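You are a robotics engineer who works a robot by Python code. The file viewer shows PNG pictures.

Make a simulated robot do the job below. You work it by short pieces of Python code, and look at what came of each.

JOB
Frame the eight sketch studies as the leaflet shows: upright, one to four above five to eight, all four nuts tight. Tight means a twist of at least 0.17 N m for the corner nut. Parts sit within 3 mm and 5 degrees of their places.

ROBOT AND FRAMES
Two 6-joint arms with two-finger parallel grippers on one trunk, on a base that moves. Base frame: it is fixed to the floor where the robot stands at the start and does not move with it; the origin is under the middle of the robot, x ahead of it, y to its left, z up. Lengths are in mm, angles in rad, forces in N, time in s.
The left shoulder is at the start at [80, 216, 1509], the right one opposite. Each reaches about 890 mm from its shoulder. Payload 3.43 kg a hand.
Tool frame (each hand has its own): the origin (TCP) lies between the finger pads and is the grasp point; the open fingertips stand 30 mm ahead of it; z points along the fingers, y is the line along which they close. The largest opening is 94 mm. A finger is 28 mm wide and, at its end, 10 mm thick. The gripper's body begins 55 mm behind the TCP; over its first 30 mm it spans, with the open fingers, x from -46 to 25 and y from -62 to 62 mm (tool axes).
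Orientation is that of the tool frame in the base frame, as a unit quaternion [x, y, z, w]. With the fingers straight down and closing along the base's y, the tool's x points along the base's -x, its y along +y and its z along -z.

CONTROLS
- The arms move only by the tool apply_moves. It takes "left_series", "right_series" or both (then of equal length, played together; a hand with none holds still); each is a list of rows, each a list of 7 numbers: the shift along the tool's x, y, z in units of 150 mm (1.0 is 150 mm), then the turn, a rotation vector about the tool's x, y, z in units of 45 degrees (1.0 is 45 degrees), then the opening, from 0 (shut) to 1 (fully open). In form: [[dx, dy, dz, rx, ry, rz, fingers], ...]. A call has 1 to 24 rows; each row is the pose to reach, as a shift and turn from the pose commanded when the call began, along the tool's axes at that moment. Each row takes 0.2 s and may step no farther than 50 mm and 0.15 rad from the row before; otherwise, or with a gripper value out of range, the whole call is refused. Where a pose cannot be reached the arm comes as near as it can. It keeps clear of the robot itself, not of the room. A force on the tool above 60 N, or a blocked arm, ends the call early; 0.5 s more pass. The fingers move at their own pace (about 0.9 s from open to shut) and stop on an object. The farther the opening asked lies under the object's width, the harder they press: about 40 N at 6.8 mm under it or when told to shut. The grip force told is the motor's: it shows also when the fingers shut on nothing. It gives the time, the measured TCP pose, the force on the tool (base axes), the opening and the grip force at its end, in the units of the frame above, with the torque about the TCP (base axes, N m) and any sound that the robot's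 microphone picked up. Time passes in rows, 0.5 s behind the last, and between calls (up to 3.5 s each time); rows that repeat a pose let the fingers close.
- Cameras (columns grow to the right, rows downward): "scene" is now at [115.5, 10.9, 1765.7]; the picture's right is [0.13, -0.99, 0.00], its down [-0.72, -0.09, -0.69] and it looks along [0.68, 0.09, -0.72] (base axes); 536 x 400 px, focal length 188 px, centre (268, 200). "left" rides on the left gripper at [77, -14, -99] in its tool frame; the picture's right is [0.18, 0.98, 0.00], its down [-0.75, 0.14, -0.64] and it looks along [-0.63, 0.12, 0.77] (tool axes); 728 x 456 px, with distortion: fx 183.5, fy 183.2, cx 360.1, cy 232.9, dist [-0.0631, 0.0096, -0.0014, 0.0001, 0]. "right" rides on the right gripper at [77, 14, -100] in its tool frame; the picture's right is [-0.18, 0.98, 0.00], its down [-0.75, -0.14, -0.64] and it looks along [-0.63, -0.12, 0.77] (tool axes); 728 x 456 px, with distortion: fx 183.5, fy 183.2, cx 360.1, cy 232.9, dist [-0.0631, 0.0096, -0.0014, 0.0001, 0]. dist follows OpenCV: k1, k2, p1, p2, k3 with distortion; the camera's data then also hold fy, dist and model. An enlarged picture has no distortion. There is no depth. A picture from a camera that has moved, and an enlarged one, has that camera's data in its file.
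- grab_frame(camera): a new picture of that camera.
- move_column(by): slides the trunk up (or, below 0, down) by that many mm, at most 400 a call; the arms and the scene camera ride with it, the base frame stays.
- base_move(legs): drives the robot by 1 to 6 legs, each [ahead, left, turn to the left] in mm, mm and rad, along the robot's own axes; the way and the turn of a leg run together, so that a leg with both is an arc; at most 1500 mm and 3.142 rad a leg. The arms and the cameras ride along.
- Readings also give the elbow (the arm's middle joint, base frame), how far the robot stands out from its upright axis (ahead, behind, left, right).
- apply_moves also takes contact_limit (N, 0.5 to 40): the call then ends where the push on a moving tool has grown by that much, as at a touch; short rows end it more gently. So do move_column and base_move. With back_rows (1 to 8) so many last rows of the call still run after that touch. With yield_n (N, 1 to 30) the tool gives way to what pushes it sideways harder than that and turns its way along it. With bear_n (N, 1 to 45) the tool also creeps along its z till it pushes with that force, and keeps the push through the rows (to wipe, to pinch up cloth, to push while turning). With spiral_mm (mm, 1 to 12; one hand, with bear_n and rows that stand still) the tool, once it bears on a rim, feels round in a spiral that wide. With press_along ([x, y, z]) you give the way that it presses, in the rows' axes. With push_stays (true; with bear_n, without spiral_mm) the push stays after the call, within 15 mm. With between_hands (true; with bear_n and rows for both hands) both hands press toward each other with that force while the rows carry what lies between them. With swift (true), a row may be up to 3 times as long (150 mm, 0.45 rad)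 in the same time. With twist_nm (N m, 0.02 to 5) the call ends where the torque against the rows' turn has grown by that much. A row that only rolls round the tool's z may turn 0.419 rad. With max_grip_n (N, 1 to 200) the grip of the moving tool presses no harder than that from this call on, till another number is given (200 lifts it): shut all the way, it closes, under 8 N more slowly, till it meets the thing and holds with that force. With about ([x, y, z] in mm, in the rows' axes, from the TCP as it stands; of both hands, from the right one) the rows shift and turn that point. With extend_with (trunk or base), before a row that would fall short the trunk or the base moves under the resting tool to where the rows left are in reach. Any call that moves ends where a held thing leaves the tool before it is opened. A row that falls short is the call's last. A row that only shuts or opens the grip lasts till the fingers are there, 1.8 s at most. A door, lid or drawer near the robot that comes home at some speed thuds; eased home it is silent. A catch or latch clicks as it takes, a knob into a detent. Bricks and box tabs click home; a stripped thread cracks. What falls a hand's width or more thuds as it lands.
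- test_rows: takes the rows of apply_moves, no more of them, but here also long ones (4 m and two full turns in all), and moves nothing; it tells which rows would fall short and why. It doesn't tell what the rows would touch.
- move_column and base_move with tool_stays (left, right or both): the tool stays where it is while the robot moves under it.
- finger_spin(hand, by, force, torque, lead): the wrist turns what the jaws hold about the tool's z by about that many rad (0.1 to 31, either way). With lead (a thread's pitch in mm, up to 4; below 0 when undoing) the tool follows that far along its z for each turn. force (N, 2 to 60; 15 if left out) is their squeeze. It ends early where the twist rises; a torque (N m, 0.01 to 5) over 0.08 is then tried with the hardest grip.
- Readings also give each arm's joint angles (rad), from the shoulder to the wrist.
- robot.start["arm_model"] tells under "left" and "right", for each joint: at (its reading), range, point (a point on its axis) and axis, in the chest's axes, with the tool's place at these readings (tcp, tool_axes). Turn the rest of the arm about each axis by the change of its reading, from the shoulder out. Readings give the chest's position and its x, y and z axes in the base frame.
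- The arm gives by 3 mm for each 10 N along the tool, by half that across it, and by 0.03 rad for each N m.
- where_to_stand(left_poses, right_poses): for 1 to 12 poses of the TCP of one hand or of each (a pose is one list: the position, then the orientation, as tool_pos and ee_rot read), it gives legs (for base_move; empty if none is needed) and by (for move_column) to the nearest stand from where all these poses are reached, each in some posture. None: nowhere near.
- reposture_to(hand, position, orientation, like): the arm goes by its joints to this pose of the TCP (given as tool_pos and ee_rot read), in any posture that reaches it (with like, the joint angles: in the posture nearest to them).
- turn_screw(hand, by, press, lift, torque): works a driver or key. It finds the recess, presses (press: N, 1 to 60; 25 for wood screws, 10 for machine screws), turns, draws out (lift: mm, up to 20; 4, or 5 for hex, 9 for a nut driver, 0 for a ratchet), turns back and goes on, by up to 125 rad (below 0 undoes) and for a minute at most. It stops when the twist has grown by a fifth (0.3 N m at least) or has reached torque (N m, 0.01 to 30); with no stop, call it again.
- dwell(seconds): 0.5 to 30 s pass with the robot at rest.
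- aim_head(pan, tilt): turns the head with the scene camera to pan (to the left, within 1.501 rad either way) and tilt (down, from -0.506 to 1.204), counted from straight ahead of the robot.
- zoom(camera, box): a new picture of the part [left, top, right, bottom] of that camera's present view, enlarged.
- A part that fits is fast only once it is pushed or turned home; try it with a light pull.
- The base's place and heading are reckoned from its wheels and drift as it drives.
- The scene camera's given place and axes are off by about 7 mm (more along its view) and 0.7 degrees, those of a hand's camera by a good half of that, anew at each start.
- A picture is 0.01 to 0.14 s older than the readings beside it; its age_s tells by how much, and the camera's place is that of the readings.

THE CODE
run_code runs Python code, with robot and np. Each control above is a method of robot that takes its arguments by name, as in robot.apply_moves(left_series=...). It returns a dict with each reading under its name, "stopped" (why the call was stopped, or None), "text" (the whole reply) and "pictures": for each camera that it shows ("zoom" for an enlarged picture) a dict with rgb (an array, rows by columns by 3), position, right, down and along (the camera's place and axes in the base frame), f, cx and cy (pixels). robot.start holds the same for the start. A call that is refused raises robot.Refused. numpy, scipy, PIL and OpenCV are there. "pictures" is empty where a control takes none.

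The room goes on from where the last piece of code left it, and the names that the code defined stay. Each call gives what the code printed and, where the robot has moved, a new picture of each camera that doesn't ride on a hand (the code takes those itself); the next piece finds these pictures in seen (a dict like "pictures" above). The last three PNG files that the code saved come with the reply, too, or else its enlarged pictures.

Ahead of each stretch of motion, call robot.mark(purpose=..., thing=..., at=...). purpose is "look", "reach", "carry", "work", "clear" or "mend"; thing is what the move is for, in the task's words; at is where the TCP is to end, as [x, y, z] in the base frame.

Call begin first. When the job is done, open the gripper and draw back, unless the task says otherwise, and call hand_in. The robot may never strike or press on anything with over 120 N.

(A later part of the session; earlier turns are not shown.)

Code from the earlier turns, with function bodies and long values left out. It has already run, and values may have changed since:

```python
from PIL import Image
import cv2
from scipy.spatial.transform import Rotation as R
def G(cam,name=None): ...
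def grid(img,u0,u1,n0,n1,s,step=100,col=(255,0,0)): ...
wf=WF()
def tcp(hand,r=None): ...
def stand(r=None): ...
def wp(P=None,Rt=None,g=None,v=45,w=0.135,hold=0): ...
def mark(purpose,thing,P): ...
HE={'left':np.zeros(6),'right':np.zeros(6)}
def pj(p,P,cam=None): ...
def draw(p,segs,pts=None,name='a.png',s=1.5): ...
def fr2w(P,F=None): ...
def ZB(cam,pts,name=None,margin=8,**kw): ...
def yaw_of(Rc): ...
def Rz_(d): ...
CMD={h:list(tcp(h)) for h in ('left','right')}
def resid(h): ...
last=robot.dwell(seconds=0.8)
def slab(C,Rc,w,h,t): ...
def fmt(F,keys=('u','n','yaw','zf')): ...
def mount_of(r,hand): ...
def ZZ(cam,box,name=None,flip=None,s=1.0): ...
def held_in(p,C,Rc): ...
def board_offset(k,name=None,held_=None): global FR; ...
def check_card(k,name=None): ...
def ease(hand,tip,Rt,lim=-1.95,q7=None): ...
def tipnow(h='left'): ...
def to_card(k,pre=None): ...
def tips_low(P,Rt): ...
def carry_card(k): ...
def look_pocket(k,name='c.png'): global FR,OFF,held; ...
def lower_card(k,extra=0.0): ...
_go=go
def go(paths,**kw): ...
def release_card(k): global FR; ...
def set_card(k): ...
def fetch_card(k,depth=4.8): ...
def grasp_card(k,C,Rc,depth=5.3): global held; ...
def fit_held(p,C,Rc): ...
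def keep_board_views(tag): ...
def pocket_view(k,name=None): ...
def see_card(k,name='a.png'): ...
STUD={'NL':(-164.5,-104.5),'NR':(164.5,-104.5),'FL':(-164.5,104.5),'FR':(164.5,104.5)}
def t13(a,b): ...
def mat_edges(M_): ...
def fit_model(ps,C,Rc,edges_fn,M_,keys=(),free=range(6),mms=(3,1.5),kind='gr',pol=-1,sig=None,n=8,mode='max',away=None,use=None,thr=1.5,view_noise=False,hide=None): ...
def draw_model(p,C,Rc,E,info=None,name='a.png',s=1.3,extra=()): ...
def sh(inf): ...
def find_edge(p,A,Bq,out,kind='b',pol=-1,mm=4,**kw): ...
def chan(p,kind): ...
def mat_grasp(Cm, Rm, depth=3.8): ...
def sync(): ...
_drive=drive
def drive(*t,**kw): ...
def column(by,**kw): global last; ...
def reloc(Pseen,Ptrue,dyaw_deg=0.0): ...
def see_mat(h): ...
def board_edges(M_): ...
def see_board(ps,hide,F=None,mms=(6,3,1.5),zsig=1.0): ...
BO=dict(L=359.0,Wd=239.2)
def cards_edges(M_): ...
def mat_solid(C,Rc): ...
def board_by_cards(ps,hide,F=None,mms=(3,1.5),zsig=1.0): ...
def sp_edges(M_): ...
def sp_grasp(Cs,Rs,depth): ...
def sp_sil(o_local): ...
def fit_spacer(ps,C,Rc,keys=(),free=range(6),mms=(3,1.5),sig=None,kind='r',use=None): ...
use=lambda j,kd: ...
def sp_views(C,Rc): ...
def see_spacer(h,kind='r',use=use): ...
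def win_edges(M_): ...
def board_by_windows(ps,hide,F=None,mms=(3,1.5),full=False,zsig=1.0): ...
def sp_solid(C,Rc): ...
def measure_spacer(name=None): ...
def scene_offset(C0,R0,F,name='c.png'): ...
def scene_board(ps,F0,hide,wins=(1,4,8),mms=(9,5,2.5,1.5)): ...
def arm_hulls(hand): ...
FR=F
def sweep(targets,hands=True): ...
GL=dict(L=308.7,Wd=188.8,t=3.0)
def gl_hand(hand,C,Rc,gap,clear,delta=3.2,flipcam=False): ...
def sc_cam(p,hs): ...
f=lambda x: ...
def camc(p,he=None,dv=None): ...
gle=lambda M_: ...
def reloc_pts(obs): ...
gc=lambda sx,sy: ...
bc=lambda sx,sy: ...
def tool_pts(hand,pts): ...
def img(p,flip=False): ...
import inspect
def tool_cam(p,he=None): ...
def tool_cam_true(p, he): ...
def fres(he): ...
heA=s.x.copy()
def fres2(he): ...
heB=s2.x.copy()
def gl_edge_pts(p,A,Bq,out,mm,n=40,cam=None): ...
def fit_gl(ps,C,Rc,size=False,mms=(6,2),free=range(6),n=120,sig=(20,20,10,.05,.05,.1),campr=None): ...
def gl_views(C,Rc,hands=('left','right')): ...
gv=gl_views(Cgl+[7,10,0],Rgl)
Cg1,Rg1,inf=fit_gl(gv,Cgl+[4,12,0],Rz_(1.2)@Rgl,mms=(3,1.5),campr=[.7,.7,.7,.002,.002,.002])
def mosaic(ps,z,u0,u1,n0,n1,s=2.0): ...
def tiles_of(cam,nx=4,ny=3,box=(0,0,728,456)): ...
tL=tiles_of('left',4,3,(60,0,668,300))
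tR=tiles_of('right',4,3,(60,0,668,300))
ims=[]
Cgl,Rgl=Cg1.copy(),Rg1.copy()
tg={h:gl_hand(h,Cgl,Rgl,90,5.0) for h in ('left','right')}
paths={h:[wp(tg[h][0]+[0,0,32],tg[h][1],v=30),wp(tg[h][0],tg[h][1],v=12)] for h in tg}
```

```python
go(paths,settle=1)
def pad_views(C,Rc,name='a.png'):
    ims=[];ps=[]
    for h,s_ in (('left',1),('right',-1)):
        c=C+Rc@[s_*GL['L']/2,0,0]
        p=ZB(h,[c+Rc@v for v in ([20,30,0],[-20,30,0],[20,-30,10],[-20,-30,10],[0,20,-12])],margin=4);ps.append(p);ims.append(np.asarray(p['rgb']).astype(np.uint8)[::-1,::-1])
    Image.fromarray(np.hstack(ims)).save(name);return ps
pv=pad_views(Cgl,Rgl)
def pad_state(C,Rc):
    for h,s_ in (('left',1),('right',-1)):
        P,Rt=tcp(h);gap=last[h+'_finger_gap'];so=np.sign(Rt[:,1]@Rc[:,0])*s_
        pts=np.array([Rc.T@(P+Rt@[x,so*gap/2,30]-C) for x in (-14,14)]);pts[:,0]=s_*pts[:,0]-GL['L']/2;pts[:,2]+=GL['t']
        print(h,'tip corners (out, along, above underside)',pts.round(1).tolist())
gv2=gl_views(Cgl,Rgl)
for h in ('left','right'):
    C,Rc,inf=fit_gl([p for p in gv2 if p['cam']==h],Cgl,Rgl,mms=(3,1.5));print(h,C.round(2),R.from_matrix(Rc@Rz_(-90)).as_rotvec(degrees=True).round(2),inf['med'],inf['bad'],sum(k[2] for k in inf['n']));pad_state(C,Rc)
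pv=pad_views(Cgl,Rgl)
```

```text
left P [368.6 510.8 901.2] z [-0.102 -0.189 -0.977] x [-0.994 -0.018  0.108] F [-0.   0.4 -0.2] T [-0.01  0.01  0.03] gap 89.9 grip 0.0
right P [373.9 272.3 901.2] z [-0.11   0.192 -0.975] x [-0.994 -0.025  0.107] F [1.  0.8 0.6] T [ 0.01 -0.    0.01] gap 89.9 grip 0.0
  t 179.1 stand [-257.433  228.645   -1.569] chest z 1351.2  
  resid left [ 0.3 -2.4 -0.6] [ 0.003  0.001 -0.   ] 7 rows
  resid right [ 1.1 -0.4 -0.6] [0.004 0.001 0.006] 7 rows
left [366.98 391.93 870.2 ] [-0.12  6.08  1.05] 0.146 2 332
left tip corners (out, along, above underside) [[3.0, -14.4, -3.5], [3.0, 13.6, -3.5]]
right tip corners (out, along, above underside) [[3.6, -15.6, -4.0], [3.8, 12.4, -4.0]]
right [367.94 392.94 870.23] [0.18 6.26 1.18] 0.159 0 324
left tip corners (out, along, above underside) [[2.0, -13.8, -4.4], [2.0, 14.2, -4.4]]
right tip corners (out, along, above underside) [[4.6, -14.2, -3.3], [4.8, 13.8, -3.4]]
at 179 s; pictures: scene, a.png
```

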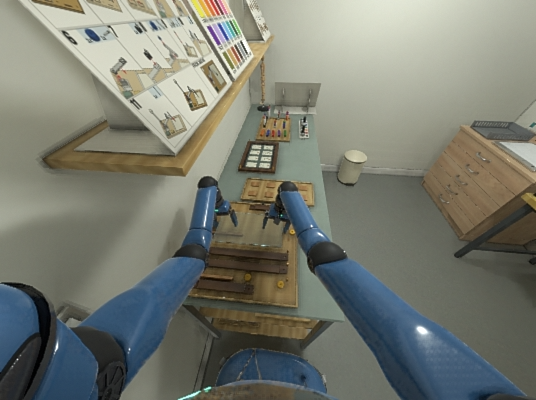

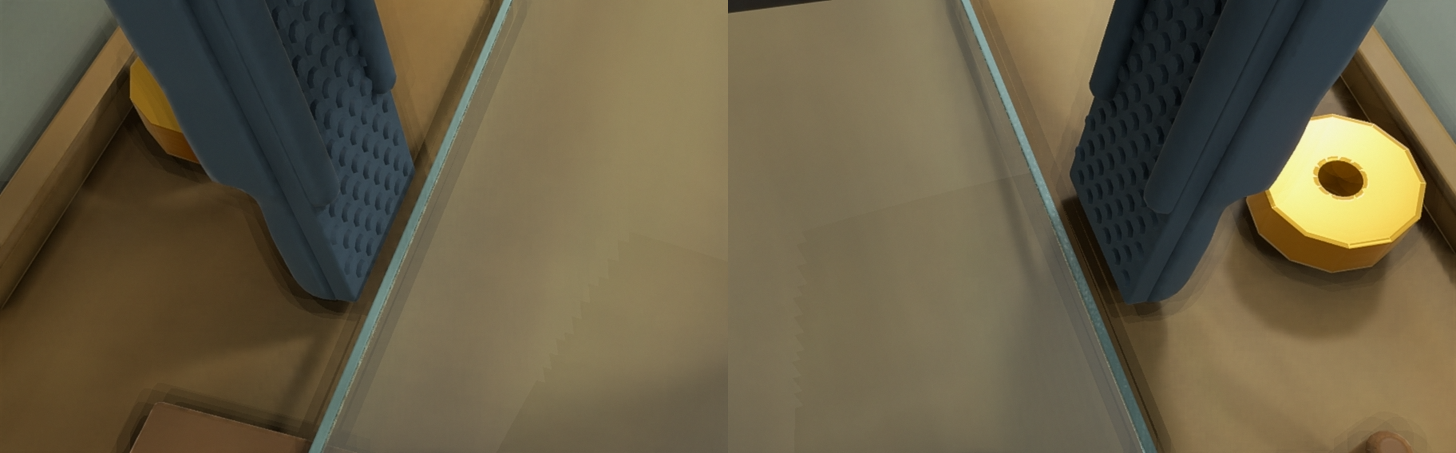

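```python
Cgl=np.array([367.4,392.4,870.2])
tg={h:gl_hand(h,Cgl,Rgl,90,-4.0,delta=3.4) for h in ('left','right')}
for h in tg: print(h,tg[h][0].round(1),CMD[h][0].round(1),tcp(h)[0].round(1))
mark('reach','glazing',tg['left'][0])
go({h:[wp(tg[h][0],tg[h][1],v=4)] for h in tg},settle=2)
print(last['text'][:1500])
```

```text
left [368.7 503.7 901.7] [368.4 512.4 901.6] [368.6 510.8 901.2]
right [372.8 281.2 901.7] [373.2 272.5 901.6] [373.9 272.3 901.2]
left P [369.8 507.1 902.8] z [-0.101 -0.181 -0.978] x [-0.994 -0.022  0.106] F [0.6 7.1 0.7] T [ 0.27  0.   -0.04] gap 90.8 grip 3.8
right P [374.7 278.7 901.9] z [-0.11   0.182 -0.977] x [-0.994 -0.016  0.109] F [ 0.4 -6.6  0.6] T [-0.24  0.02  0.08] gap 90.8 grip 3.4
  t 180.4 stand [-257.433  228.645   -1.569] chest z 1351.2  
  resid left [1.1 3.4 1.1] [0.012 0.    0.002] 6 rows
  resid right [ 1.9 -2.5  0.2] [-0.007  0.003 -0.002] 6 rows
time: 180.4
left_tool_pos: [1018.2, 438.8, 902.8]
left_ee_rot: [0.275, 0.956, -0.071, -0.076]
left_wrist_force: [4.3, 5.9, 0.0]
left_mean force: [4.46, 5.56, 0.7]
left_ft_torque: [0.23, -0.15, -0.04]
left_finger_gap: 90.8
left_grip_force: 3.8
left_joint angles: [0.173, 0.688, 0.0, 1.025, 0.169, -1.841, -0.108]
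left_elbow: [762.9, 590.1, 1095.2]
right_tool_pos: [895.0, 246.5, 901.9]
right_ee_rot: [0.287, 0.952, 0.104, -0.026]
right_wrist_force: [-2.8, -5.2, 0.1]
right_mean force: [-3.34, -5.68, 0.55]
right_ft_torque: [-0.19, 0.15, 0.08]
right_finger_gap: 90.8
right_grip_force: 3.4
right_joint angles: [-0.375, 0.881, 0.0, 0.658, 0.211, -1.574, 0.368]
right_elbow: [579.1, 271.9, 1149.9]
left joints allow a turn about the tool's z of: [2.793, -2.967]
right joints allow a turn about the tool's z of: [2.618, -3.316]
trunk travel left (down, up): [-682.0, 158.0]
robot x, y, heading: [342.3, 557.4, -0.59]
stands out: [710.0, 397.0, 365.0, 372.0]
chest position: [340.7, 558.6, 1351.2]
chest axes: [[0.8306, -0.5568, -0.0003], [0.5568, 0.8306, -0.0001], [0.0003, -0.0001, 1.0]]
head pan, tilt: [0.127, 0.81]
at 180 s; pictures: scene
```

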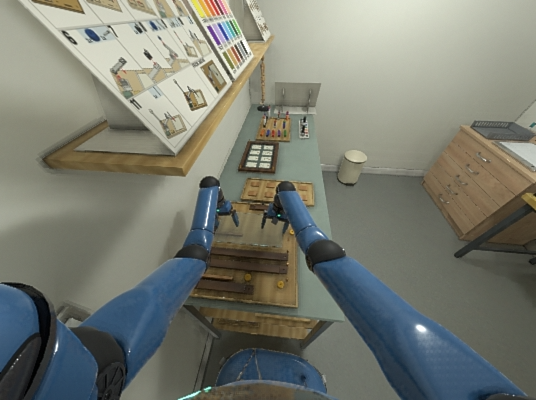

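```python
def see_gl(C,Rc,mms=(3,1.5),verbose=True):
    gv_=gl_views(C,Rc);out={}
    for h in ('left','right'):
        C_,R_,inf=fit_gl([p for p in gv_ if p['cam']==h],C,Rc,mms=mms);out[h]=(C_,R_)
        if verbose: print(h,C_.round(2),R.from_matrix(R_@Rc.T).as_rotvec(degrees=True).round(2),inf['med'],inf['bad'],sum(k[2] for k in inf['n']))
    for h,s_ in (('left',1),('right',-1)):
        C_,R_=out[h];P,Rt=tcp(h);gap=last[h+'_finger_gap'];so=np.sign(Rt[:,1]@R_[:,0])*s_
        pts=np.array([R_.T@(P+Rt@[x,so*gap/2,30]-C_) for x in (-14,14)]);pts[:,0]=s_*pts[:,0]-GL['L']/2;pts[:,2]+=GL['t']
        print(h,'tip corners (out, along, above underside)',pts.round(1).tolist())
    return (out['left'][0]+out['right'][0])/2,R.from_matrix(np.array([out['left'][1],out['right'][1]])).mean().as_matrix(),out
C_,R_,_=see_gl(Cgl,Rgl);pv=pad_views(C_,R_)
```

```text
left [367.71 392.5  870.4 ] [-0.   -0.06 -0.1 ] 0.138 10 299
right [368.28 392.82 871.76] [0.26 0.12 0.02] 0.124 2 299
left tip corners (out, along, above underside) [[-0.5, -14.3, -2.0], [-0.6, 13.7, -2.0]]
right tip corners (out, along, above underside) [[-1.0, -14.8, -3.7], [-1.1, 13.2, -3.7]]
at 180 s; pictures: a.png
```

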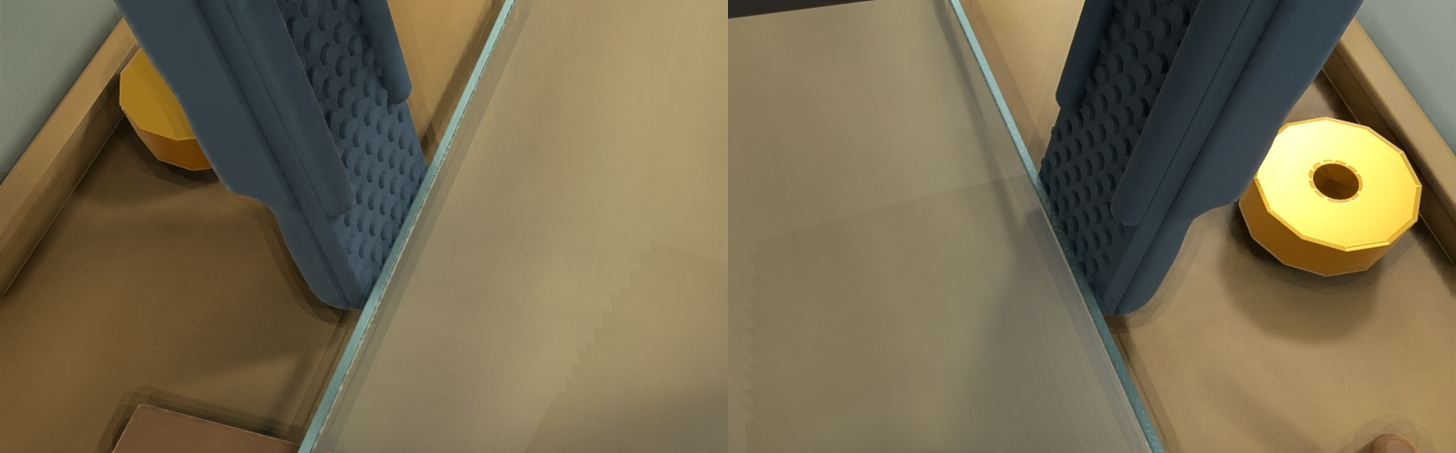

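```python
GC=[np.array([367.9,392.6,870.8]),Rgl.copy()]     # commanded carry frame (the plate's pose)
GREL={h:(GC[1].T@(CMD[h][0]-GC[0]),GC[1].T@CMD[h][1]) for h in CMD}
def gl_wps(poses,v=30,w=0.1):
    out={h:[] for h in CMD}
    for q in poses:
        C,Rc=q[0],q[1];sq=q[2] if len(q)>2 else 0
        for h,s_ in (('left',1),('right',-1)):
            out[h].append(wp(np.array(C)+Rc@(GREL[h][0]-[s_*sq,0,0]),Rc@GREL[h][1],v=q[3] if len(q)>3 else v,w=w))
    return out
def gl_go(poses,**kw):
    v=kw.pop('v',30);r=_go(gl_wps(poses,v),**kw)
    if r is not None:
        GC[0],GC[1]=np.array(poses[-1][0],float),poses[-1][1]
        for h in CMD: GREL[h]=(GC[1].T@(CMD[h][0]-GC[0]),GC[1].T@CMD[h][1])
        F={h:wf.R.T@np.array(last.get(h+'_mean force',last[h+'_wrist_force'])) for h in CMD}
        print('squeeze',[round(float(F[h]@GC[1][:,0]),1) for h in F],'down',[round(float(F[h][2]),1) for h in F])
    return r
Rlv=Rz_(91.0)
poses=[(GC[0],GC[1],3.5,3),(GC[0]+[0,0,8],GC[1],3.5,6),(GC[0]+[0,0,32],Rlv,3.5,12)]
gl_go(poses,dry=True)
mark('carry','glazing',gl_wps(poses)['left'][-1]['P'])
gl_go(poses,settle=2)
C_,R_,_=see_gl(*GC);pv=pad_views(C_,R_)
```

```text
left 7 rows; ik err 0.0 end q [ 0.17  0.61  0.    1.26  0.2  -1.9  -0.09] min q6 -1.9 min q4 1.03 q7 -0.1 -0.09 elbow low [  55.  485. 1076.]
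right 7 rows; ik err 0.0 end q [-0.4   0.76  0.    0.98  0.18 -1.67  0.41] min q6 -1.67 min q4 0.66 q7 0.37 0.41 elbow low [  76.  121. 1116.]
every row is in reach
left P [366.9 505.7 932.6] z [ 0.003 -0.175 -0.985] x [-1.    -0.02   0.001] F [-0.2 14.8 -0.8] T [ 0.47 -0.04  0.  ] gap 91.7 grip 7.4
right P [370.6 278.7 931.6] z [-0.008  0.171 -0.985] x [-1.    -0.016  0.005] F [ -0.5 -14.1  -0.2] T [-0.45  0.03  0.1 ] gap 91.9 grip 7.3
  t 182.3 stand [-257.433  228.645   -1.569] chest z 1351.2  
  resid left [ 1.3  5.6 -1.2] [0.017 0.001 0.002] 9 rows
  resid right [ 1.3 -5.9 -2.2] [-0.02   0.005 -0.002] 9 rows
squeeze [14.8, -14.1] down [-0.8, -0.2]
left [367.7  391.82 900.6 ] [ 0.12 -0.14 -0.22] 0.11 1 232
right [368.28 392.25 901.32] [ 0.23  0.2  -0.02] 0.064 0 212
left tip corners (out, along, above underside) [[-0.5, -14.5, -2.9], [-0.6, 13.5, -2.8]]
right tip corners (out, along, above underside) [[-0.6, -14.2, -3.5], [-0.7, 13.8, -3.5]]
at 182 s; pictures: scene, a.png
```

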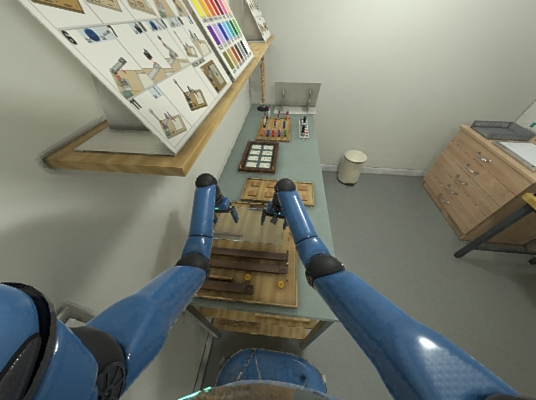

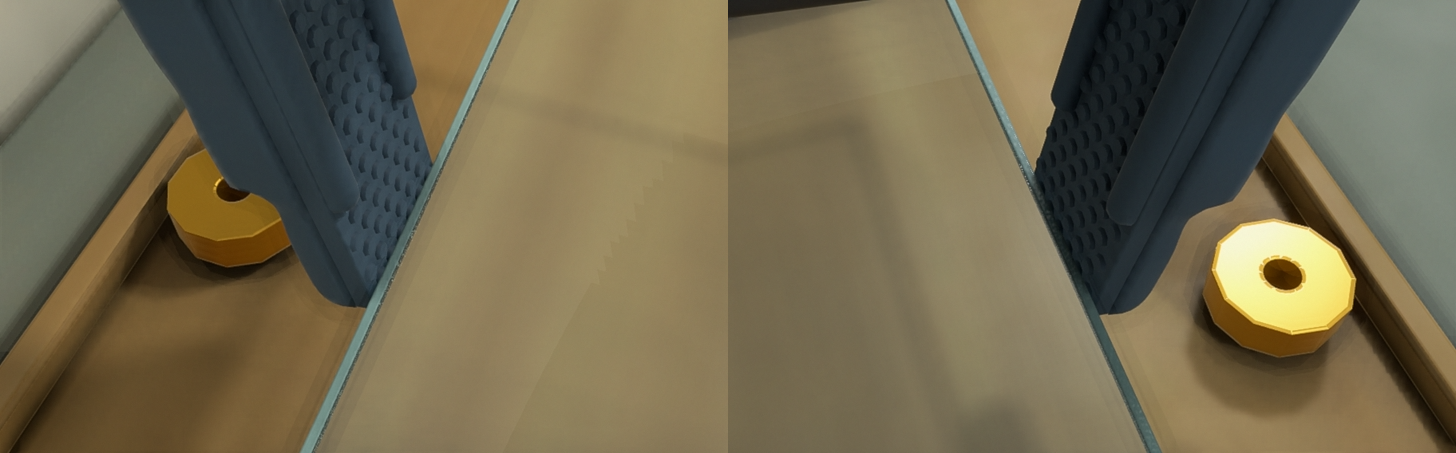

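```python
sc_end=[ZZ('scene',b) for b in ([180,230,260,290],[230,230,310,290],[180,260,260,320],[230,260,310,320])]
st=stand();print(st)
Ccar=np.array([st[0]+672,st[1]+1,955.])
poses=[(GC[0]+[8,-15,40],Rz_(90.8)),(Ccar,Rz_(90+np.degrees(st[2])+90))]
gl_go(poses,dry=True,v=30)
mark('carry','glazing',gl_wps(poses)['left'][-1]['P'])
gl_go(poses,settle=0,v=28,blend=2.0)
C_,R_,_=see_gl(*GC);pv=pad_views(C_,R_)
```

```text
[-257.433  228.645   -1.569]
left 9 rows; ik err 0.0 end q [-0.12  0.79  0.    1.1   0.2  -1.86  0.18] min q6 -1.97 min q4 1.1 q7 -0.08 0.18 elbow low [  58.  484. 1078.]
right 9 rows; ik err 0.0 end q [-0.12  0.79  0.    1.09  0.2  -1.86  0.17] min q6 -1.86 min q4 1.0 q7 0.17 0.41 elbow low [  77.  120. 1116.]
every row is in reach
left P [415.  342.2 985.2] z [ 0.001 -0.173 -0.985] x [-1.    -0.009  0.   ] F [-0.4 13.3 -0.4] T [ 0.45 -0.01 -0.03] gap 91.6 grip 7.0
right P [415.7 116.3 985.4] z [ 0.001  0.173 -0.985] x [-1.    -0.002 -0.002] F [  0.9 -14.9  -0.3] T [-0.46 -0.03  0.01] gap 91.7 grip 6.7
  t 184.7 stand [-257.489  228.728   -1.569] chest z 1351.2  
  resid left [ 1.   5.  -0.8] [0.018 0.    0.007] 10 rows
  resid right [ 1.4 -5.4 -0.6] [-0.018 -0.002  0.001] 10 rows
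squeeze [13.3, -14.9] down [-0.4, -0.3]
left [414.15 228.82 953.69] [-0.18 -0.17 -0.12] 0.2 7 241
right [414.49 229.7  953.64] [ 0.07 -0.06  0.06] 0.044 1 127
left tip corners (out, along, above underside) [[-0.9, -14.4, -2.5], [-1.2, 13.6, -2.4]]
right tip corners (out, along, above underside) [[-0.9, -14.9, -2.5], [-0.9, 13.1, -2.5]]
at 185 s; pictures: scene, a.png
```

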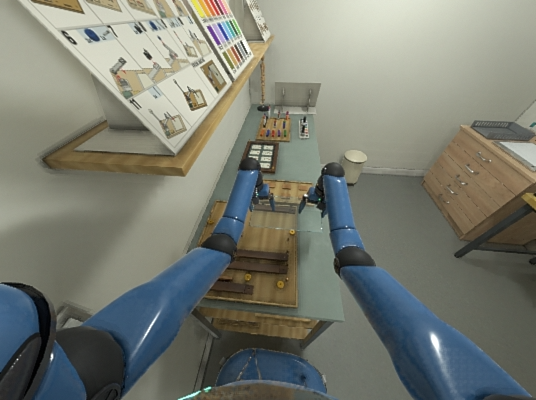

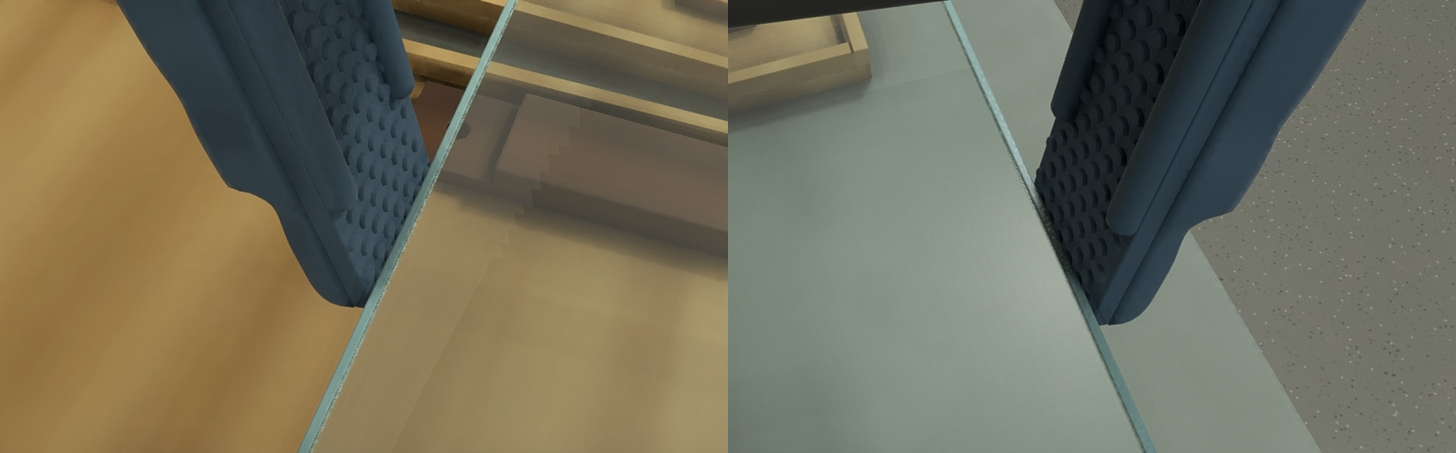

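```python
def slip():
    out=[]
    for h,s_ in (('left',1),('right',-1)):
        C,Rc=GC;c=C+Rc@[s_*GL['L']/2,0,0];p=ZB(h,[c+Rc@v for v in ([12,30,0],[-12,30,0],[12,-30,5],[-12,-30,5])],margin=4)
        P,Rt=p['tool'];gap=last[h+'_finger_gap'];so=np.sign(Rt[:,1]@Rc[:,0])*s_
        uv=gl_edge_pts(p,c+Rc@[0,-40,0],c+Rc@[0,40,0],Rc[:,0]*s_,4,60)
        o,M=tool_cam_true(p,HE[h]);d=np.c_[(uv[:,0]-p['cx'])/p['f'],(uv[:,1]-p['cy'])/p['f'],np.ones(len(uv))]@M.T
        X=o+d*((so*(gap/2-0.3)-o[1])/d[:,1])[:,None];k=np.polyfit(X[:,0],X[:,2],1);r=np.abs(np.polyval(k,X[:,0])-X[:,2]);k=np.polyfit(X[r<1,0],X[r<1,2],1)
        out.append((h,len(uv),'top edge at tool z',round(k[1],2),'slope deg',round(np.degrees(k[0]),2)))
    print(out)
slip()
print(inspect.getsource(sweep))
sweep([(-305,-390,-90),(250,-470,-58),(620,-400,-28)])
sweep([(-305,-390,-90),(250,-470,-58),(620,-400,-28),(981,-272,0)])
```

```text
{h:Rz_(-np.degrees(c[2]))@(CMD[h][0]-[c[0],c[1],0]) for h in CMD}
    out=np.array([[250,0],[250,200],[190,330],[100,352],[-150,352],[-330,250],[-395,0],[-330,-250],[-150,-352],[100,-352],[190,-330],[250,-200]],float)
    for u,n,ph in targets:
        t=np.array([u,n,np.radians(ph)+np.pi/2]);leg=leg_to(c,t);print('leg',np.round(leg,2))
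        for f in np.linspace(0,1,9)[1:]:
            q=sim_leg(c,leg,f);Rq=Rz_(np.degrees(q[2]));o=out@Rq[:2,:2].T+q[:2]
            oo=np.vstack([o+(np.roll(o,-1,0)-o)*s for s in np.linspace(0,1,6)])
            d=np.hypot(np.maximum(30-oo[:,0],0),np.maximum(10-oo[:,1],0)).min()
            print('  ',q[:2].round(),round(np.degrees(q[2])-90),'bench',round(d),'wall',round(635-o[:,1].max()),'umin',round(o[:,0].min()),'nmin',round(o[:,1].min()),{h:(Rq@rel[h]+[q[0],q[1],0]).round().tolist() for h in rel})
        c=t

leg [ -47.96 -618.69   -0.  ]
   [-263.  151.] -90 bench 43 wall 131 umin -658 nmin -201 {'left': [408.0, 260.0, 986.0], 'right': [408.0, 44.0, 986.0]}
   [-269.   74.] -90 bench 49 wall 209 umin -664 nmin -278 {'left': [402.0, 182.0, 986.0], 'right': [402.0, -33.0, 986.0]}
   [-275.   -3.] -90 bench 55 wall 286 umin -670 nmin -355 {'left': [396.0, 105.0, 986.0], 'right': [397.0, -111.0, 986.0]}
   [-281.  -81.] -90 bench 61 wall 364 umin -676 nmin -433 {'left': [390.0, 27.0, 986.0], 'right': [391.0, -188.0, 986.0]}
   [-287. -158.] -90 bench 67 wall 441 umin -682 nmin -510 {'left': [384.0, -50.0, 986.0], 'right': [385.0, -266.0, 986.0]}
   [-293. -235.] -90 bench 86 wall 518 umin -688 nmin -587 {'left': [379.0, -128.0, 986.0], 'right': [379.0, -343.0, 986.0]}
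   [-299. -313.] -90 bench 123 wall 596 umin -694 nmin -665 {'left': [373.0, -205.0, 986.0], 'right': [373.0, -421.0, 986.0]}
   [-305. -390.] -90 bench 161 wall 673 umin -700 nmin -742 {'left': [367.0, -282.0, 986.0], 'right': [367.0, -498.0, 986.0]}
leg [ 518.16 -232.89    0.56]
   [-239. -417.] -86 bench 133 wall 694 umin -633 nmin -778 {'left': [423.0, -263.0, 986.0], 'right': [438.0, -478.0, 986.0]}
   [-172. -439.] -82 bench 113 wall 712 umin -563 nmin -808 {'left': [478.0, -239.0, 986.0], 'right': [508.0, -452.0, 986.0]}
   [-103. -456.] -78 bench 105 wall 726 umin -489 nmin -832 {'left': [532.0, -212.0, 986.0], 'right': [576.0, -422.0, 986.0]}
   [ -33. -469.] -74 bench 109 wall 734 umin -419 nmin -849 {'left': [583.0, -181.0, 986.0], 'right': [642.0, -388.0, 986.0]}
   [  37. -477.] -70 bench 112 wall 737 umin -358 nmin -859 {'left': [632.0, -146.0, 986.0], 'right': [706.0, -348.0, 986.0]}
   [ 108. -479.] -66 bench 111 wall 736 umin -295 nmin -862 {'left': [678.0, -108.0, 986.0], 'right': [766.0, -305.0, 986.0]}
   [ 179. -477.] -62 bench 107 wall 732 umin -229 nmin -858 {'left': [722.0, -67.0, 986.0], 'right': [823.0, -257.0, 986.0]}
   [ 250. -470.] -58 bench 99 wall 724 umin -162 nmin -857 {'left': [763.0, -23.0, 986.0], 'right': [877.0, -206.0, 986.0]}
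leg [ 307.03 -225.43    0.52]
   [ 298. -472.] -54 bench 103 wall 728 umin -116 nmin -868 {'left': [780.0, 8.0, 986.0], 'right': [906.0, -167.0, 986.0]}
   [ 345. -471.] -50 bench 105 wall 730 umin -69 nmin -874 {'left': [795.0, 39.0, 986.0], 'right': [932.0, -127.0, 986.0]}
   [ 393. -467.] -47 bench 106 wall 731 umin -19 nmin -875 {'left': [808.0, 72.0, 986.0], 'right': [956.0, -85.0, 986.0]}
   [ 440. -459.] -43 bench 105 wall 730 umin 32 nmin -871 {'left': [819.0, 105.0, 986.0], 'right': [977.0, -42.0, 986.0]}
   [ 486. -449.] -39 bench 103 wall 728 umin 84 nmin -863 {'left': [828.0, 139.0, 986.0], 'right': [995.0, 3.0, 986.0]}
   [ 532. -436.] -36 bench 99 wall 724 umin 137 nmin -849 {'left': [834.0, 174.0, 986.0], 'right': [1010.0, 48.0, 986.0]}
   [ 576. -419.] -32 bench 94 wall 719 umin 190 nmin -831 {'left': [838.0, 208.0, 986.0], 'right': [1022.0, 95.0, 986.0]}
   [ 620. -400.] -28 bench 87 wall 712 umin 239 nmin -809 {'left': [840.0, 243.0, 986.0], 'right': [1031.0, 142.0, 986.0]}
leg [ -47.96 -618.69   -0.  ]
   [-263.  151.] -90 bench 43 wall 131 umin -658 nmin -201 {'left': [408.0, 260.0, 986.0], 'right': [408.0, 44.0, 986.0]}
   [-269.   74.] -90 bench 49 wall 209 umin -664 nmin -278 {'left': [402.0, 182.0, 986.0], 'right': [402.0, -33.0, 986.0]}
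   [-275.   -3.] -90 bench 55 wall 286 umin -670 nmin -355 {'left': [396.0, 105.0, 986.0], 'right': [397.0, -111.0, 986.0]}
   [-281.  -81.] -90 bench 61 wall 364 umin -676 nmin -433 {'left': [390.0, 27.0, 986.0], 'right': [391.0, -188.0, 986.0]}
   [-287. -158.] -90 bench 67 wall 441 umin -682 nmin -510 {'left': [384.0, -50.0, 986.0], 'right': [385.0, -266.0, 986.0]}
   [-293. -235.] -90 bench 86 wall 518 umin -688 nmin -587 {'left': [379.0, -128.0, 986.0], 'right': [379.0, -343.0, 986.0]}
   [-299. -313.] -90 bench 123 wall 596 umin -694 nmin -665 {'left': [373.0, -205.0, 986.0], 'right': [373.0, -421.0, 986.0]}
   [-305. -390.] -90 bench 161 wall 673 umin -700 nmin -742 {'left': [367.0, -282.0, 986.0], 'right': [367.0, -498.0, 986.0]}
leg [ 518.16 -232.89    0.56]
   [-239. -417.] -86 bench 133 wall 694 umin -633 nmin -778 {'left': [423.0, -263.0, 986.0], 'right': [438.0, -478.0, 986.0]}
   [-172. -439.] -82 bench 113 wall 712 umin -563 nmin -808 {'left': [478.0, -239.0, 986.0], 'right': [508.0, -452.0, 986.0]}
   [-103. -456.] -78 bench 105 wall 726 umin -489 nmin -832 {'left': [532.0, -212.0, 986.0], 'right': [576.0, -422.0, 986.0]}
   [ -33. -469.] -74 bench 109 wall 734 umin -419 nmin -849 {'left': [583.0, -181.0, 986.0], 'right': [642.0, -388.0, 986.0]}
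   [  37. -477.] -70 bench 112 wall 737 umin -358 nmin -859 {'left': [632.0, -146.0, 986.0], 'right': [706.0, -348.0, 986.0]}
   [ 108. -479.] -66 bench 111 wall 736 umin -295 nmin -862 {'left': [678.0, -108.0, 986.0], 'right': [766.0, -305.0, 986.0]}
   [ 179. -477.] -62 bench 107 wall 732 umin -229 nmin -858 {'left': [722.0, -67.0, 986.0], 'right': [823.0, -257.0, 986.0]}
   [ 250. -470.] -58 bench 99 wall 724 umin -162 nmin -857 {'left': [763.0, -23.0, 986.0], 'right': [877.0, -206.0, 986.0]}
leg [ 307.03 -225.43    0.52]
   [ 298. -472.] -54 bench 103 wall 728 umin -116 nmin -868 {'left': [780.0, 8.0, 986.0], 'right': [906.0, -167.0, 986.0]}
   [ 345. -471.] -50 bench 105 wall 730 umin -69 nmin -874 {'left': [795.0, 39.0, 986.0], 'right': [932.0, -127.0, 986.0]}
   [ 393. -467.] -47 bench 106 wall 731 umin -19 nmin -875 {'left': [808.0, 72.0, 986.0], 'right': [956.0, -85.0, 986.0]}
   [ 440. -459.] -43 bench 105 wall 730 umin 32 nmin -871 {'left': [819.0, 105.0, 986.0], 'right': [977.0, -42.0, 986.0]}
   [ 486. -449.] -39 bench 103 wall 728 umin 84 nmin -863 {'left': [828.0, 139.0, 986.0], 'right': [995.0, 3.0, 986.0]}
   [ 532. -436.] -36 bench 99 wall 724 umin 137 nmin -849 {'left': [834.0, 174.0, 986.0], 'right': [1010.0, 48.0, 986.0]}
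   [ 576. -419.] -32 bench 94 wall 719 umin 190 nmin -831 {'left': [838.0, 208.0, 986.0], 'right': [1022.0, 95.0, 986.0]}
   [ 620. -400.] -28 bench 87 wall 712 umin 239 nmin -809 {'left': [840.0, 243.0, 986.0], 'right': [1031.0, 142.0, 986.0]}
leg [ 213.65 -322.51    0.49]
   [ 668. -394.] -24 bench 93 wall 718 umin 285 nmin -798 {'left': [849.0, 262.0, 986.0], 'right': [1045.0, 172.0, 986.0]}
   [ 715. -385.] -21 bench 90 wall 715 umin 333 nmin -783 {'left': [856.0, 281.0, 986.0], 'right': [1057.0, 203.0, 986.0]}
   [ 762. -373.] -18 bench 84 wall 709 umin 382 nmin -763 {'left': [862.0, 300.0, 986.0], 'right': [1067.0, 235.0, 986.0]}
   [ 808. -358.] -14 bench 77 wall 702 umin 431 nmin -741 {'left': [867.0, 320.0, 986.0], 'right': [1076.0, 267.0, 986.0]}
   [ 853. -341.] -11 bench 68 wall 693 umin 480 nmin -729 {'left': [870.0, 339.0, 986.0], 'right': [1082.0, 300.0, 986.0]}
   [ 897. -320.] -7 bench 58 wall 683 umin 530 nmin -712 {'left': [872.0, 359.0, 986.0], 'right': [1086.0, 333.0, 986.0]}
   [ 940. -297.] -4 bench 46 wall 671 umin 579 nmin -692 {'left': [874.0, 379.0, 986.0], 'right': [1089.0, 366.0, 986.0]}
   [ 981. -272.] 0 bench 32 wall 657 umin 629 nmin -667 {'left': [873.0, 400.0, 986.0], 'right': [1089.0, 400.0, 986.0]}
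at 185 s; pictures: 861_zoom.png, 863_zoom.png
```

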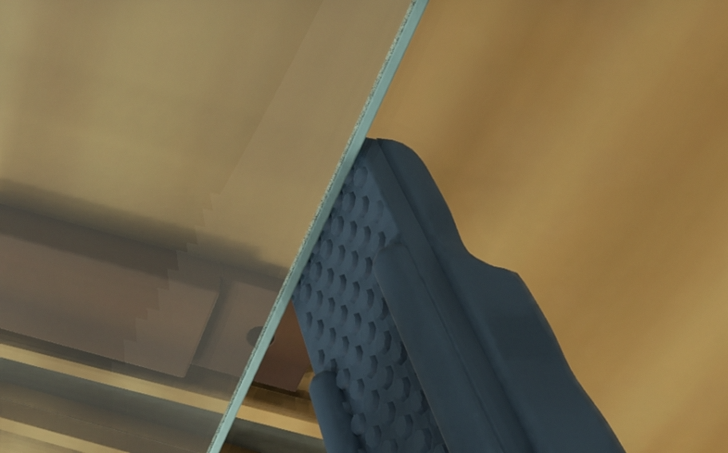

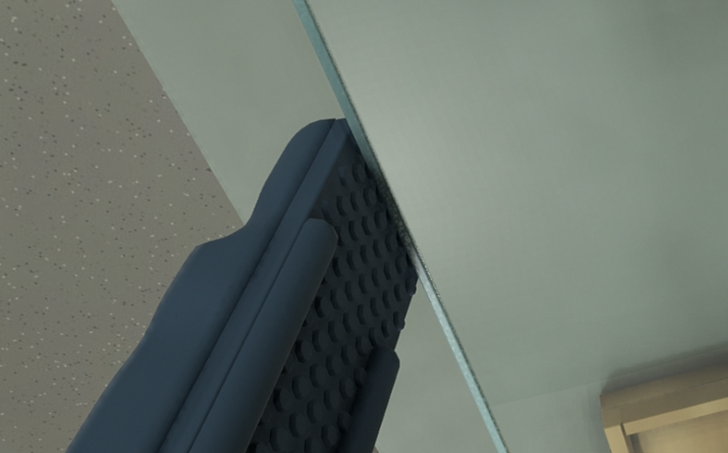

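```python
slip()
route=[(-290,-40,-72),(-150,-310,-40),(200,-400,-12),(660,-375,0)]
sweep(route)
```

```text
[('left', 35, 'top edge at tool z', np.float64(23.25), 'slope deg', np.float64(-0.9)), ('right', 2, 'top edge at tool z', np.float64(23.4), 'slope deg', np.float64(0.29))]
leg [ -74.64 -261.34    0.31]
   [-266.  196.] -88 bench 38 wall 83 umin -661 nmin -162 {'left': [401.0, 331.0, 986.0], 'right': [409.0, 115.0, 986.0]}
   [-273.  163.] -85 bench 42 wall 113 umin -667 nmin -200 {'left': [387.0, 323.0, 986.0], 'right': [405.0, 108.0, 986.0]}
   [-280.  129.] -83 bench 44 wall 144 umin -672 nmin -238 {'left': [375.0, 316.0, 986.0], 'right': [400.0, 102.0, 986.0]}
   [-284.   96.] -81 bench 49 wall 176 umin -674 nmin -276 {'left': [362.0, 307.0, 986.0], 'right': [396.0, 95.0, 986.0]}
   [-288.   62.] -79 bench 52 wall 208 umin -675 nmin -313 {'left': [350.0, 299.0, 986.0], 'right': [392.0, 87.0, 986.0]}
   [-290.   28.] -76 bench 58 wall 241 umin -674 nmin -349 {'left': [338.0, 289.0, 986.0], 'right': [388.0, 80.0, 986.0]}
   [-291.   -6.] -74 bench 63 wall 272 umin -676 nmin -386 {'left': [327.0, 280.0, 986.0], 'right': [385.0, 72.0, 986.0]}
   [-290.  -40.] -72 bench 71 wall 302 umin -681 nmin -421 {'left': [316.0, 270.0, 986.0], 'right': [382.0, 65.0, 986.0]}
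leg [ -35.37 -306.09    0.56]
   [-281.  -77.] -68 bench 71 wall 335 umin -681 nmin -460 {'left': [301.0, 274.0, 986.0], 'right': [382.0, 74.0, 986.0]}
   [-270. -114.] -64 bench 76 wall 369 umin -676 nmin -496 {'left': [287.0, 277.0, 986.0], 'right': [381.0, 83.0, 986.0]}
   [-255. -150.] -60 bench 77 wall 404 umin -666 nmin -532 {'left': [272.0, 279.0, 986.0], 'right': [380.0, 92.0, 986.0]}
   [-239. -185.] -56 bench 83 wall 440 umin -652 nmin -577 {'left': [258.0, 280.0, 986.0], 'right': [378.0, 101.0, 986.0]}
   [-220. -218.] -52 bench 89 wall 476 umin -634 nmin -619 {'left': [243.0, 280.0, 986.0], 'right': [376.0, 110.0, 986.0]}
   [-199. -251.] -48 bench 94 wall 513 umin -611 nmin -657 {'left': [228.0, 279.0, 986.0], 'right': [373.0, 119.0, 986.0]}
   [-175. -281.] -44 bench 103 wall 550 umin -585 nmin -692 {'left': [214.0, 277.0, 986.0], 'right': [369.0, 127.0, 986.0]}
   [-150. -310.] -40 bench 112 wall 587 umin -554 nmin -723 {'left': [199.0, 274.0, 986.0], 'right': [364.0, 135.0, 986.0]}
leg [  73.27 -357.58    0.49]
   [-109. -330.] -36 bench 107 wall 616 umin -506 nmin -744 {'left': [204.0, 273.0, 986.0], 'right': [377.0, 145.0, 986.0]}
   [ -67. -348.] -33 bench 104 wall 644 umin -457 nmin -761 {'left': [208.0, 273.0, 986.0], 'right': [389.0, 156.0, 986.0]}
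   [ -24. -364.] -30 bench 103 wall 671 umin -405 nmin -774 {'left': [213.0, 274.0, 986.0], 'right': [400.0, 168.0, 986.0]}
   [  19. -376.] -26 bench 102 wall 696 umin -363 nmin -783 {'left': [217.0, 274.0, 986.0], 'right': [411.0, 180.0, 986.0]}
   [  64. -386.] -22 bench 105 wall 714 umin -319 nmin -787 {'left': [222.0, 275.0, 986.0], 'right': [421.0, 193.0, 986.0]}
   [ 109. -394.] -19 bench 106 wall 727 umin -273 nmin -787 {'left': [226.0, 276.0, 986.0], 'right': [430.0, 206.0, 986.0]}
   [ 154. -398.] -16 bench 114 wall 739 umin -225 nmin -783 {'left': [230.0, 278.0, 986.0], 'right': [438.0, 220.0, 986.0]}
   [ 200. -400.] -12 bench 124 wall 749 umin -175 nmin -786 {'left': [234.0, 279.0, 986.0], 'right': [445.0, 234.0, 986.0]}
leg [  73.08 -455.7     0.21]
   [ 258. -402.] -11 bench 130 wall 755 umin -116 nmin -791 {'left': [274.0, 278.0, 986.0], 'right': [486.0, 239.0, 986.0]}
   [ 315. -403.] -9 bench 135 wall 760 umin -56 nmin -793 {'left': [314.0, 277.0, 986.0], 'right': [527.0, 244.0, 986.0]}
   [ 373. -402.] -8 bench 138 wall 763 umin 4 nmin -794 {'left': [354.0, 278.0, 986.0], 'right': [568.0, 250.0, 986.0]}
   [ 431. -400.] -6 bench 140 wall 765 umin 65 nmin -792 {'left': [394.0, 280.0, 986.0], 'right': [608.0, 257.0, 986.0]}
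   [ 488. -396.] -4 bench 141 wall 766 umin 126 nmin -789 {'left': [434.0, 282.0, 986.0], 'right': [649.0, 265.0, 986.0]}
   [ 546. -390.] -3 bench 140 wall 765 umin 186 nmin -785 {'left': [473.0, 286.0, 986.0], 'right': [689.0, 275.0, 986.0]}
   [ 603. -383.] -2 bench 138 wall 763 umin 247 nmin -778 {'left': [513.0, 291.0, 986.0], 'right': [728.0, 285.0, 986.0]}
   [ 660. -375.] 0 bench 135 wall 760 umin 308 nmin -770 {'left': [552.0, 297.0, 986.0], 'right': [768.0, 297.0, 986.0]}
at 185 s; pictures: 865_zoom.png, 867_zoom.png
```

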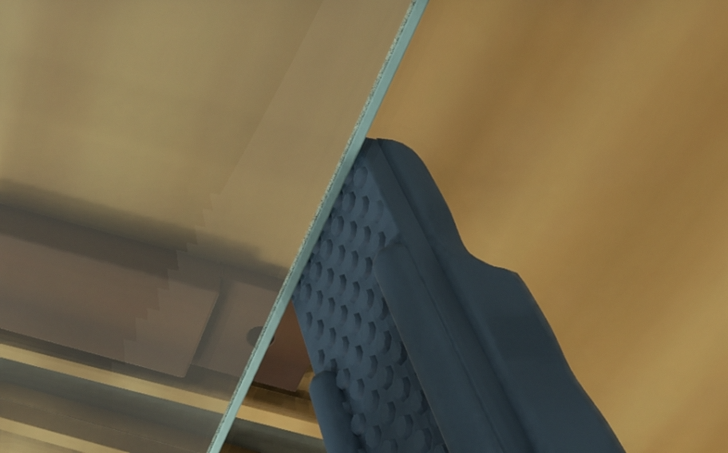

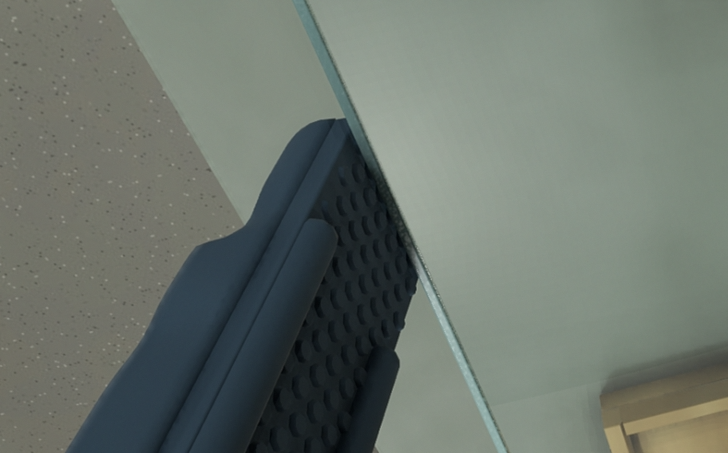

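```python
def gl_about():
    P,Rt=tcp('right');return [float(x) for x in Rt.T@((tcp('left')[0]+P)/2-P)]
poses=[(GC[0]+[17,0,0],GC[1])]
mark('carry','glazing',gl_wps(poses)['left'][-1]['P'])
gl_go(poses,v=12,between_hands=True,bear_n=14,about=gl_about())
print(last['text'][:400]);print(last['stopped']);slip()
```

```text
left P [430.7 342.1 984.4] z [ 0.002 -0.175 -0.985] x [-1.    -0.009 -0.   ] F [ 0.2 12.4 -0.3] T [ 0.42  0.02 -0.06] gap 91.3 grip 6.1
right P [432.5 115.4 986.4] z [-0.     0.171 -0.985] x [-1.    -0.005 -0.   ] F [ -0.8 -13.5  -0.9] T [-0.42  0.01  0.08] gap 91.6 grip 6.9
  t 186.0 stand [-257.433  228.645   -1.569] chest z 1351.2  
  resid left [-0.3  4.9 -1.6] [ 0.016 -0.     0.008] 4 rows
  resid right [ 1.2 -6.3  0.4] [-0.02  -0.001  0.004] 4 rows
squeeze [12.4, -13.5] down [-0.3, -0.9]
time: 186.0
left_tool_pos: [976.8, 267.9, 984.4]
left_ee_rot: [0.286, 0.954, -0.084, -0.025]
left_wrist_force: [7.1, 10.2, -0.3]
left_ft_torque: [0.36, -0.22, -0.06]
left_finger_gap: 91.3
left_grip_force: 6.1
left_joint angles: [-0.106, 0.855, 0.0, 0.979, 0.18, -1.808, 0.159]
left_elbow: [755.4, 500.8, 1141.6]
right_tool_pos: [851.9, 78.7, 986.4]
right_ee_rot: [0.288, 0.954, 0.082, 0.025]
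right_wr
None
[('left', 36, 'top edge at tool z', np.float64(23.03), 'slope deg', np.float64(-0.58)), ('right', 6, 'top edge at tool z', np.float64(23.44), 'slope deg', np.float64(-0.05))]
at 186 s; pictures: scene, 870_zoom.png, 872_zoom.png
```

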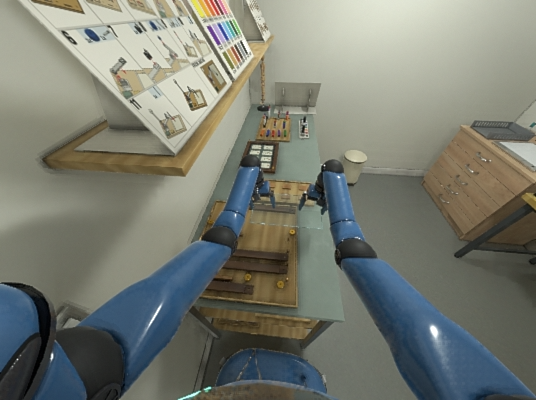

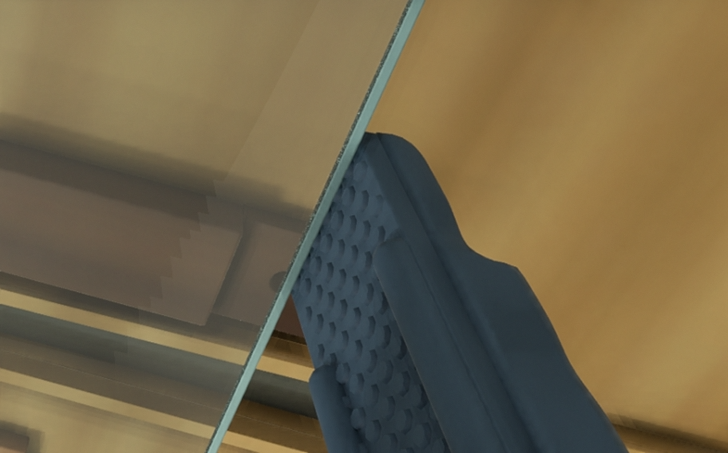

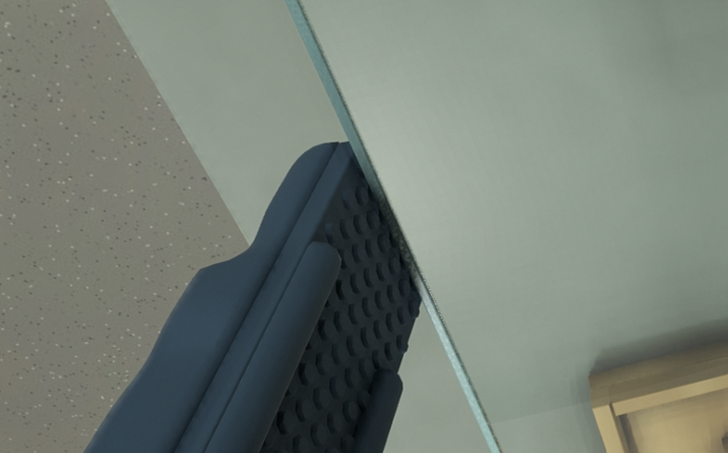

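```python
def gl_drive(*t,**kw):
    s0=stand().copy();r=_drive(*t,**kw);s1=stand().copy();Rd=Rz_(np.degrees(s1[2]-s0[2]))
    mv=lambda P:Rd@(np.array(P)-[s0[0],s0[1],0])+[s1[0],s1[1],0]
    for h in CMD: CMD[h]=[mv(CMD[h][0]),Rd@CMD[h][1]]
    GC[0],GC[1]=mv(GC[0]),Rd@GC[1]
    for h in CMD: print('resid',h,resid(h)[0].round(1))
    return r
mark('carry','glazing',[660-113,-375+689,985])
gl_drive(*route);print(last['stopped'],last.get('sound'));slip()
ps_=G('scene');Image.fromarray(np.asarray(ps_['rgb']).astype(np.uint8)).resize((1340,1000),Image.LANCZOS).save('scene.png')
```

```text
left P [564.5 286.7 985.3] z [ 0.175  0.001 -0.985] x [-0.005 -1.    -0.002] F [-14.    0.   -0.5] T [ 0.03  0.42 -0.07] gap 91.3 grip 6.8
right P [792.3 284.  984.9] z [-0.171  0.002 -0.985] x [-0.015 -1.     0.   ] F [13.7 -0.5 -0.8] T [-0.   -0.45  0.07] gap 91.7 grip 6.4
  t 194.5 stand [ 670.169 -405.951   -0.015] chest z 1350.1  
resid left [-8.7  2.5 -0.7]
resid right [ 3.6  3.2 -1.1]
None None
[('left', 34, 'top edge at tool z', np.float64(22.87), 'slope deg', np.float64(-1.09)), ('right', 23, 'top edge at tool z', np.float64(23.51), 'slope deg', np.float64(0.17))]
at 194 s; pictures: scene, scene.png
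```

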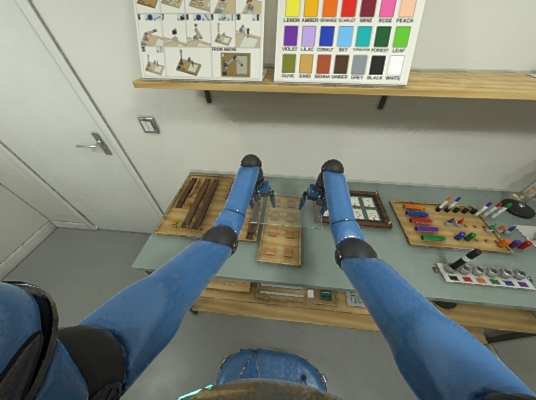

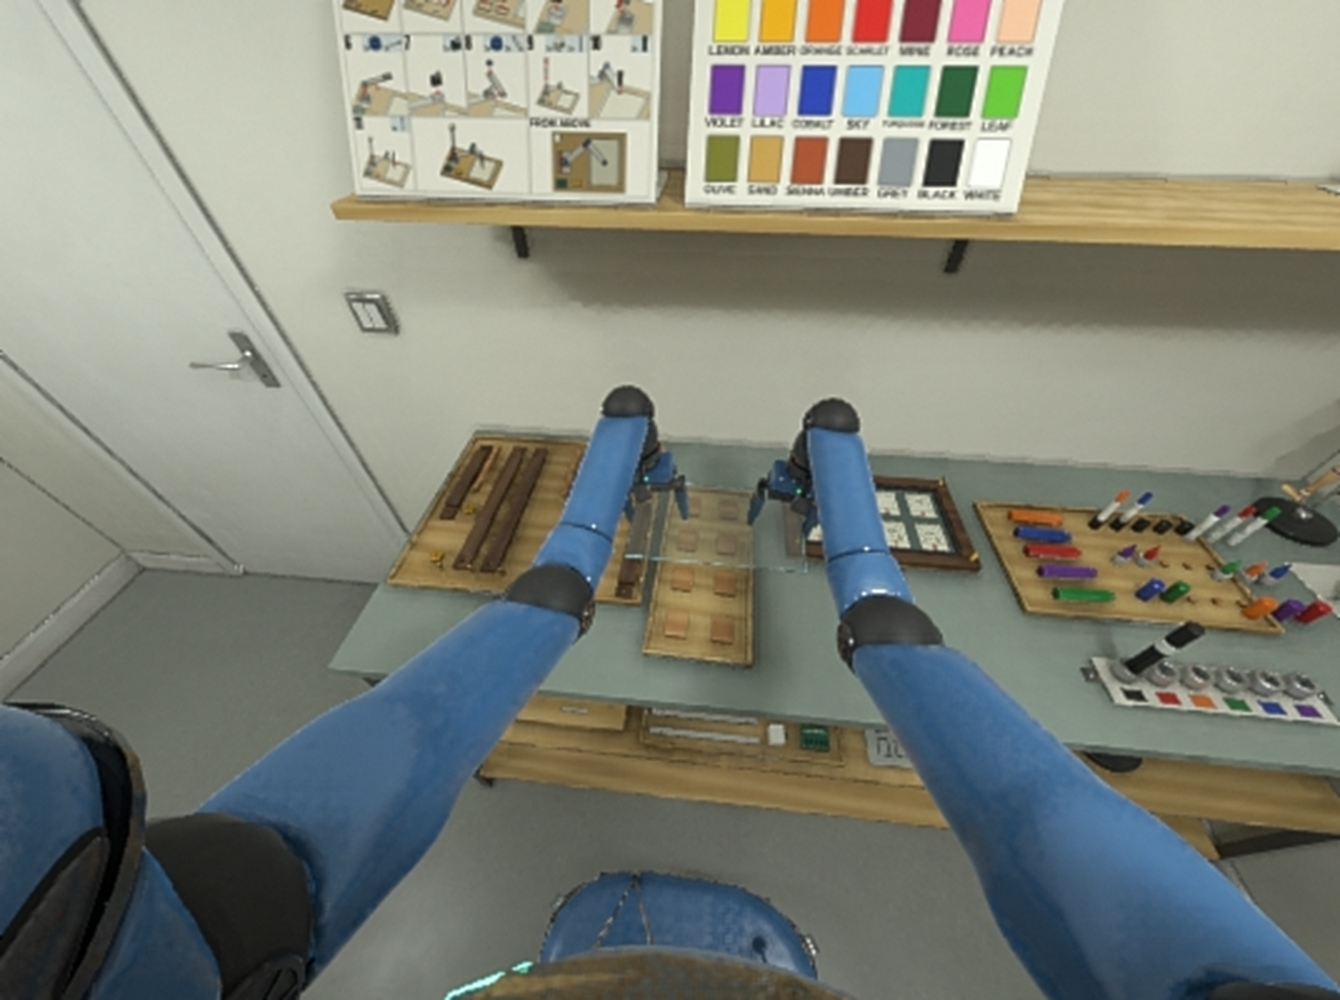

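```python
print(fmt(FR),STUD,BO)
def studs_w(z=38): return np.array([fr2w([sx*164.5,sy*104.5,z]) for sx,sy in ((-1,-1),(1,-1),(1,1),(-1,1))])
pr_=ZB('right',list(studs_w(38))+list(studs_w(0)),margin=25)
sw=studs_w();s15=studs_w(15.4)
draw(pr_,[(a,b) for a,b in zip(sw,s15)]+[(s15[i],s15[(i+1)%4]) for i in range(4)],name='a.png',s=2)
ps_=ZB('scene',list(studs_w(38))+list(studs_w(0)),margin=12)
draw(ps_,[(a,b) for a,b in zip(sw,s15)]+[(s15[i],s15[(i+1)%4]) for i in range(4)],name='b.png',s=2)
```

```text
{'u': 979.65, 'n': 417.05, 'yaw': -0.33, 'zf': 860.86} {'NL': (-164.5, -104.5), 'NR': (164.5, -104.5), 'FL': (-164.5, 104.5), 'FR': (164.5, 104.5)} {'L': 359.0, 'Wd': 239.2}
at 194 s; pictures: a.png, b.png
```

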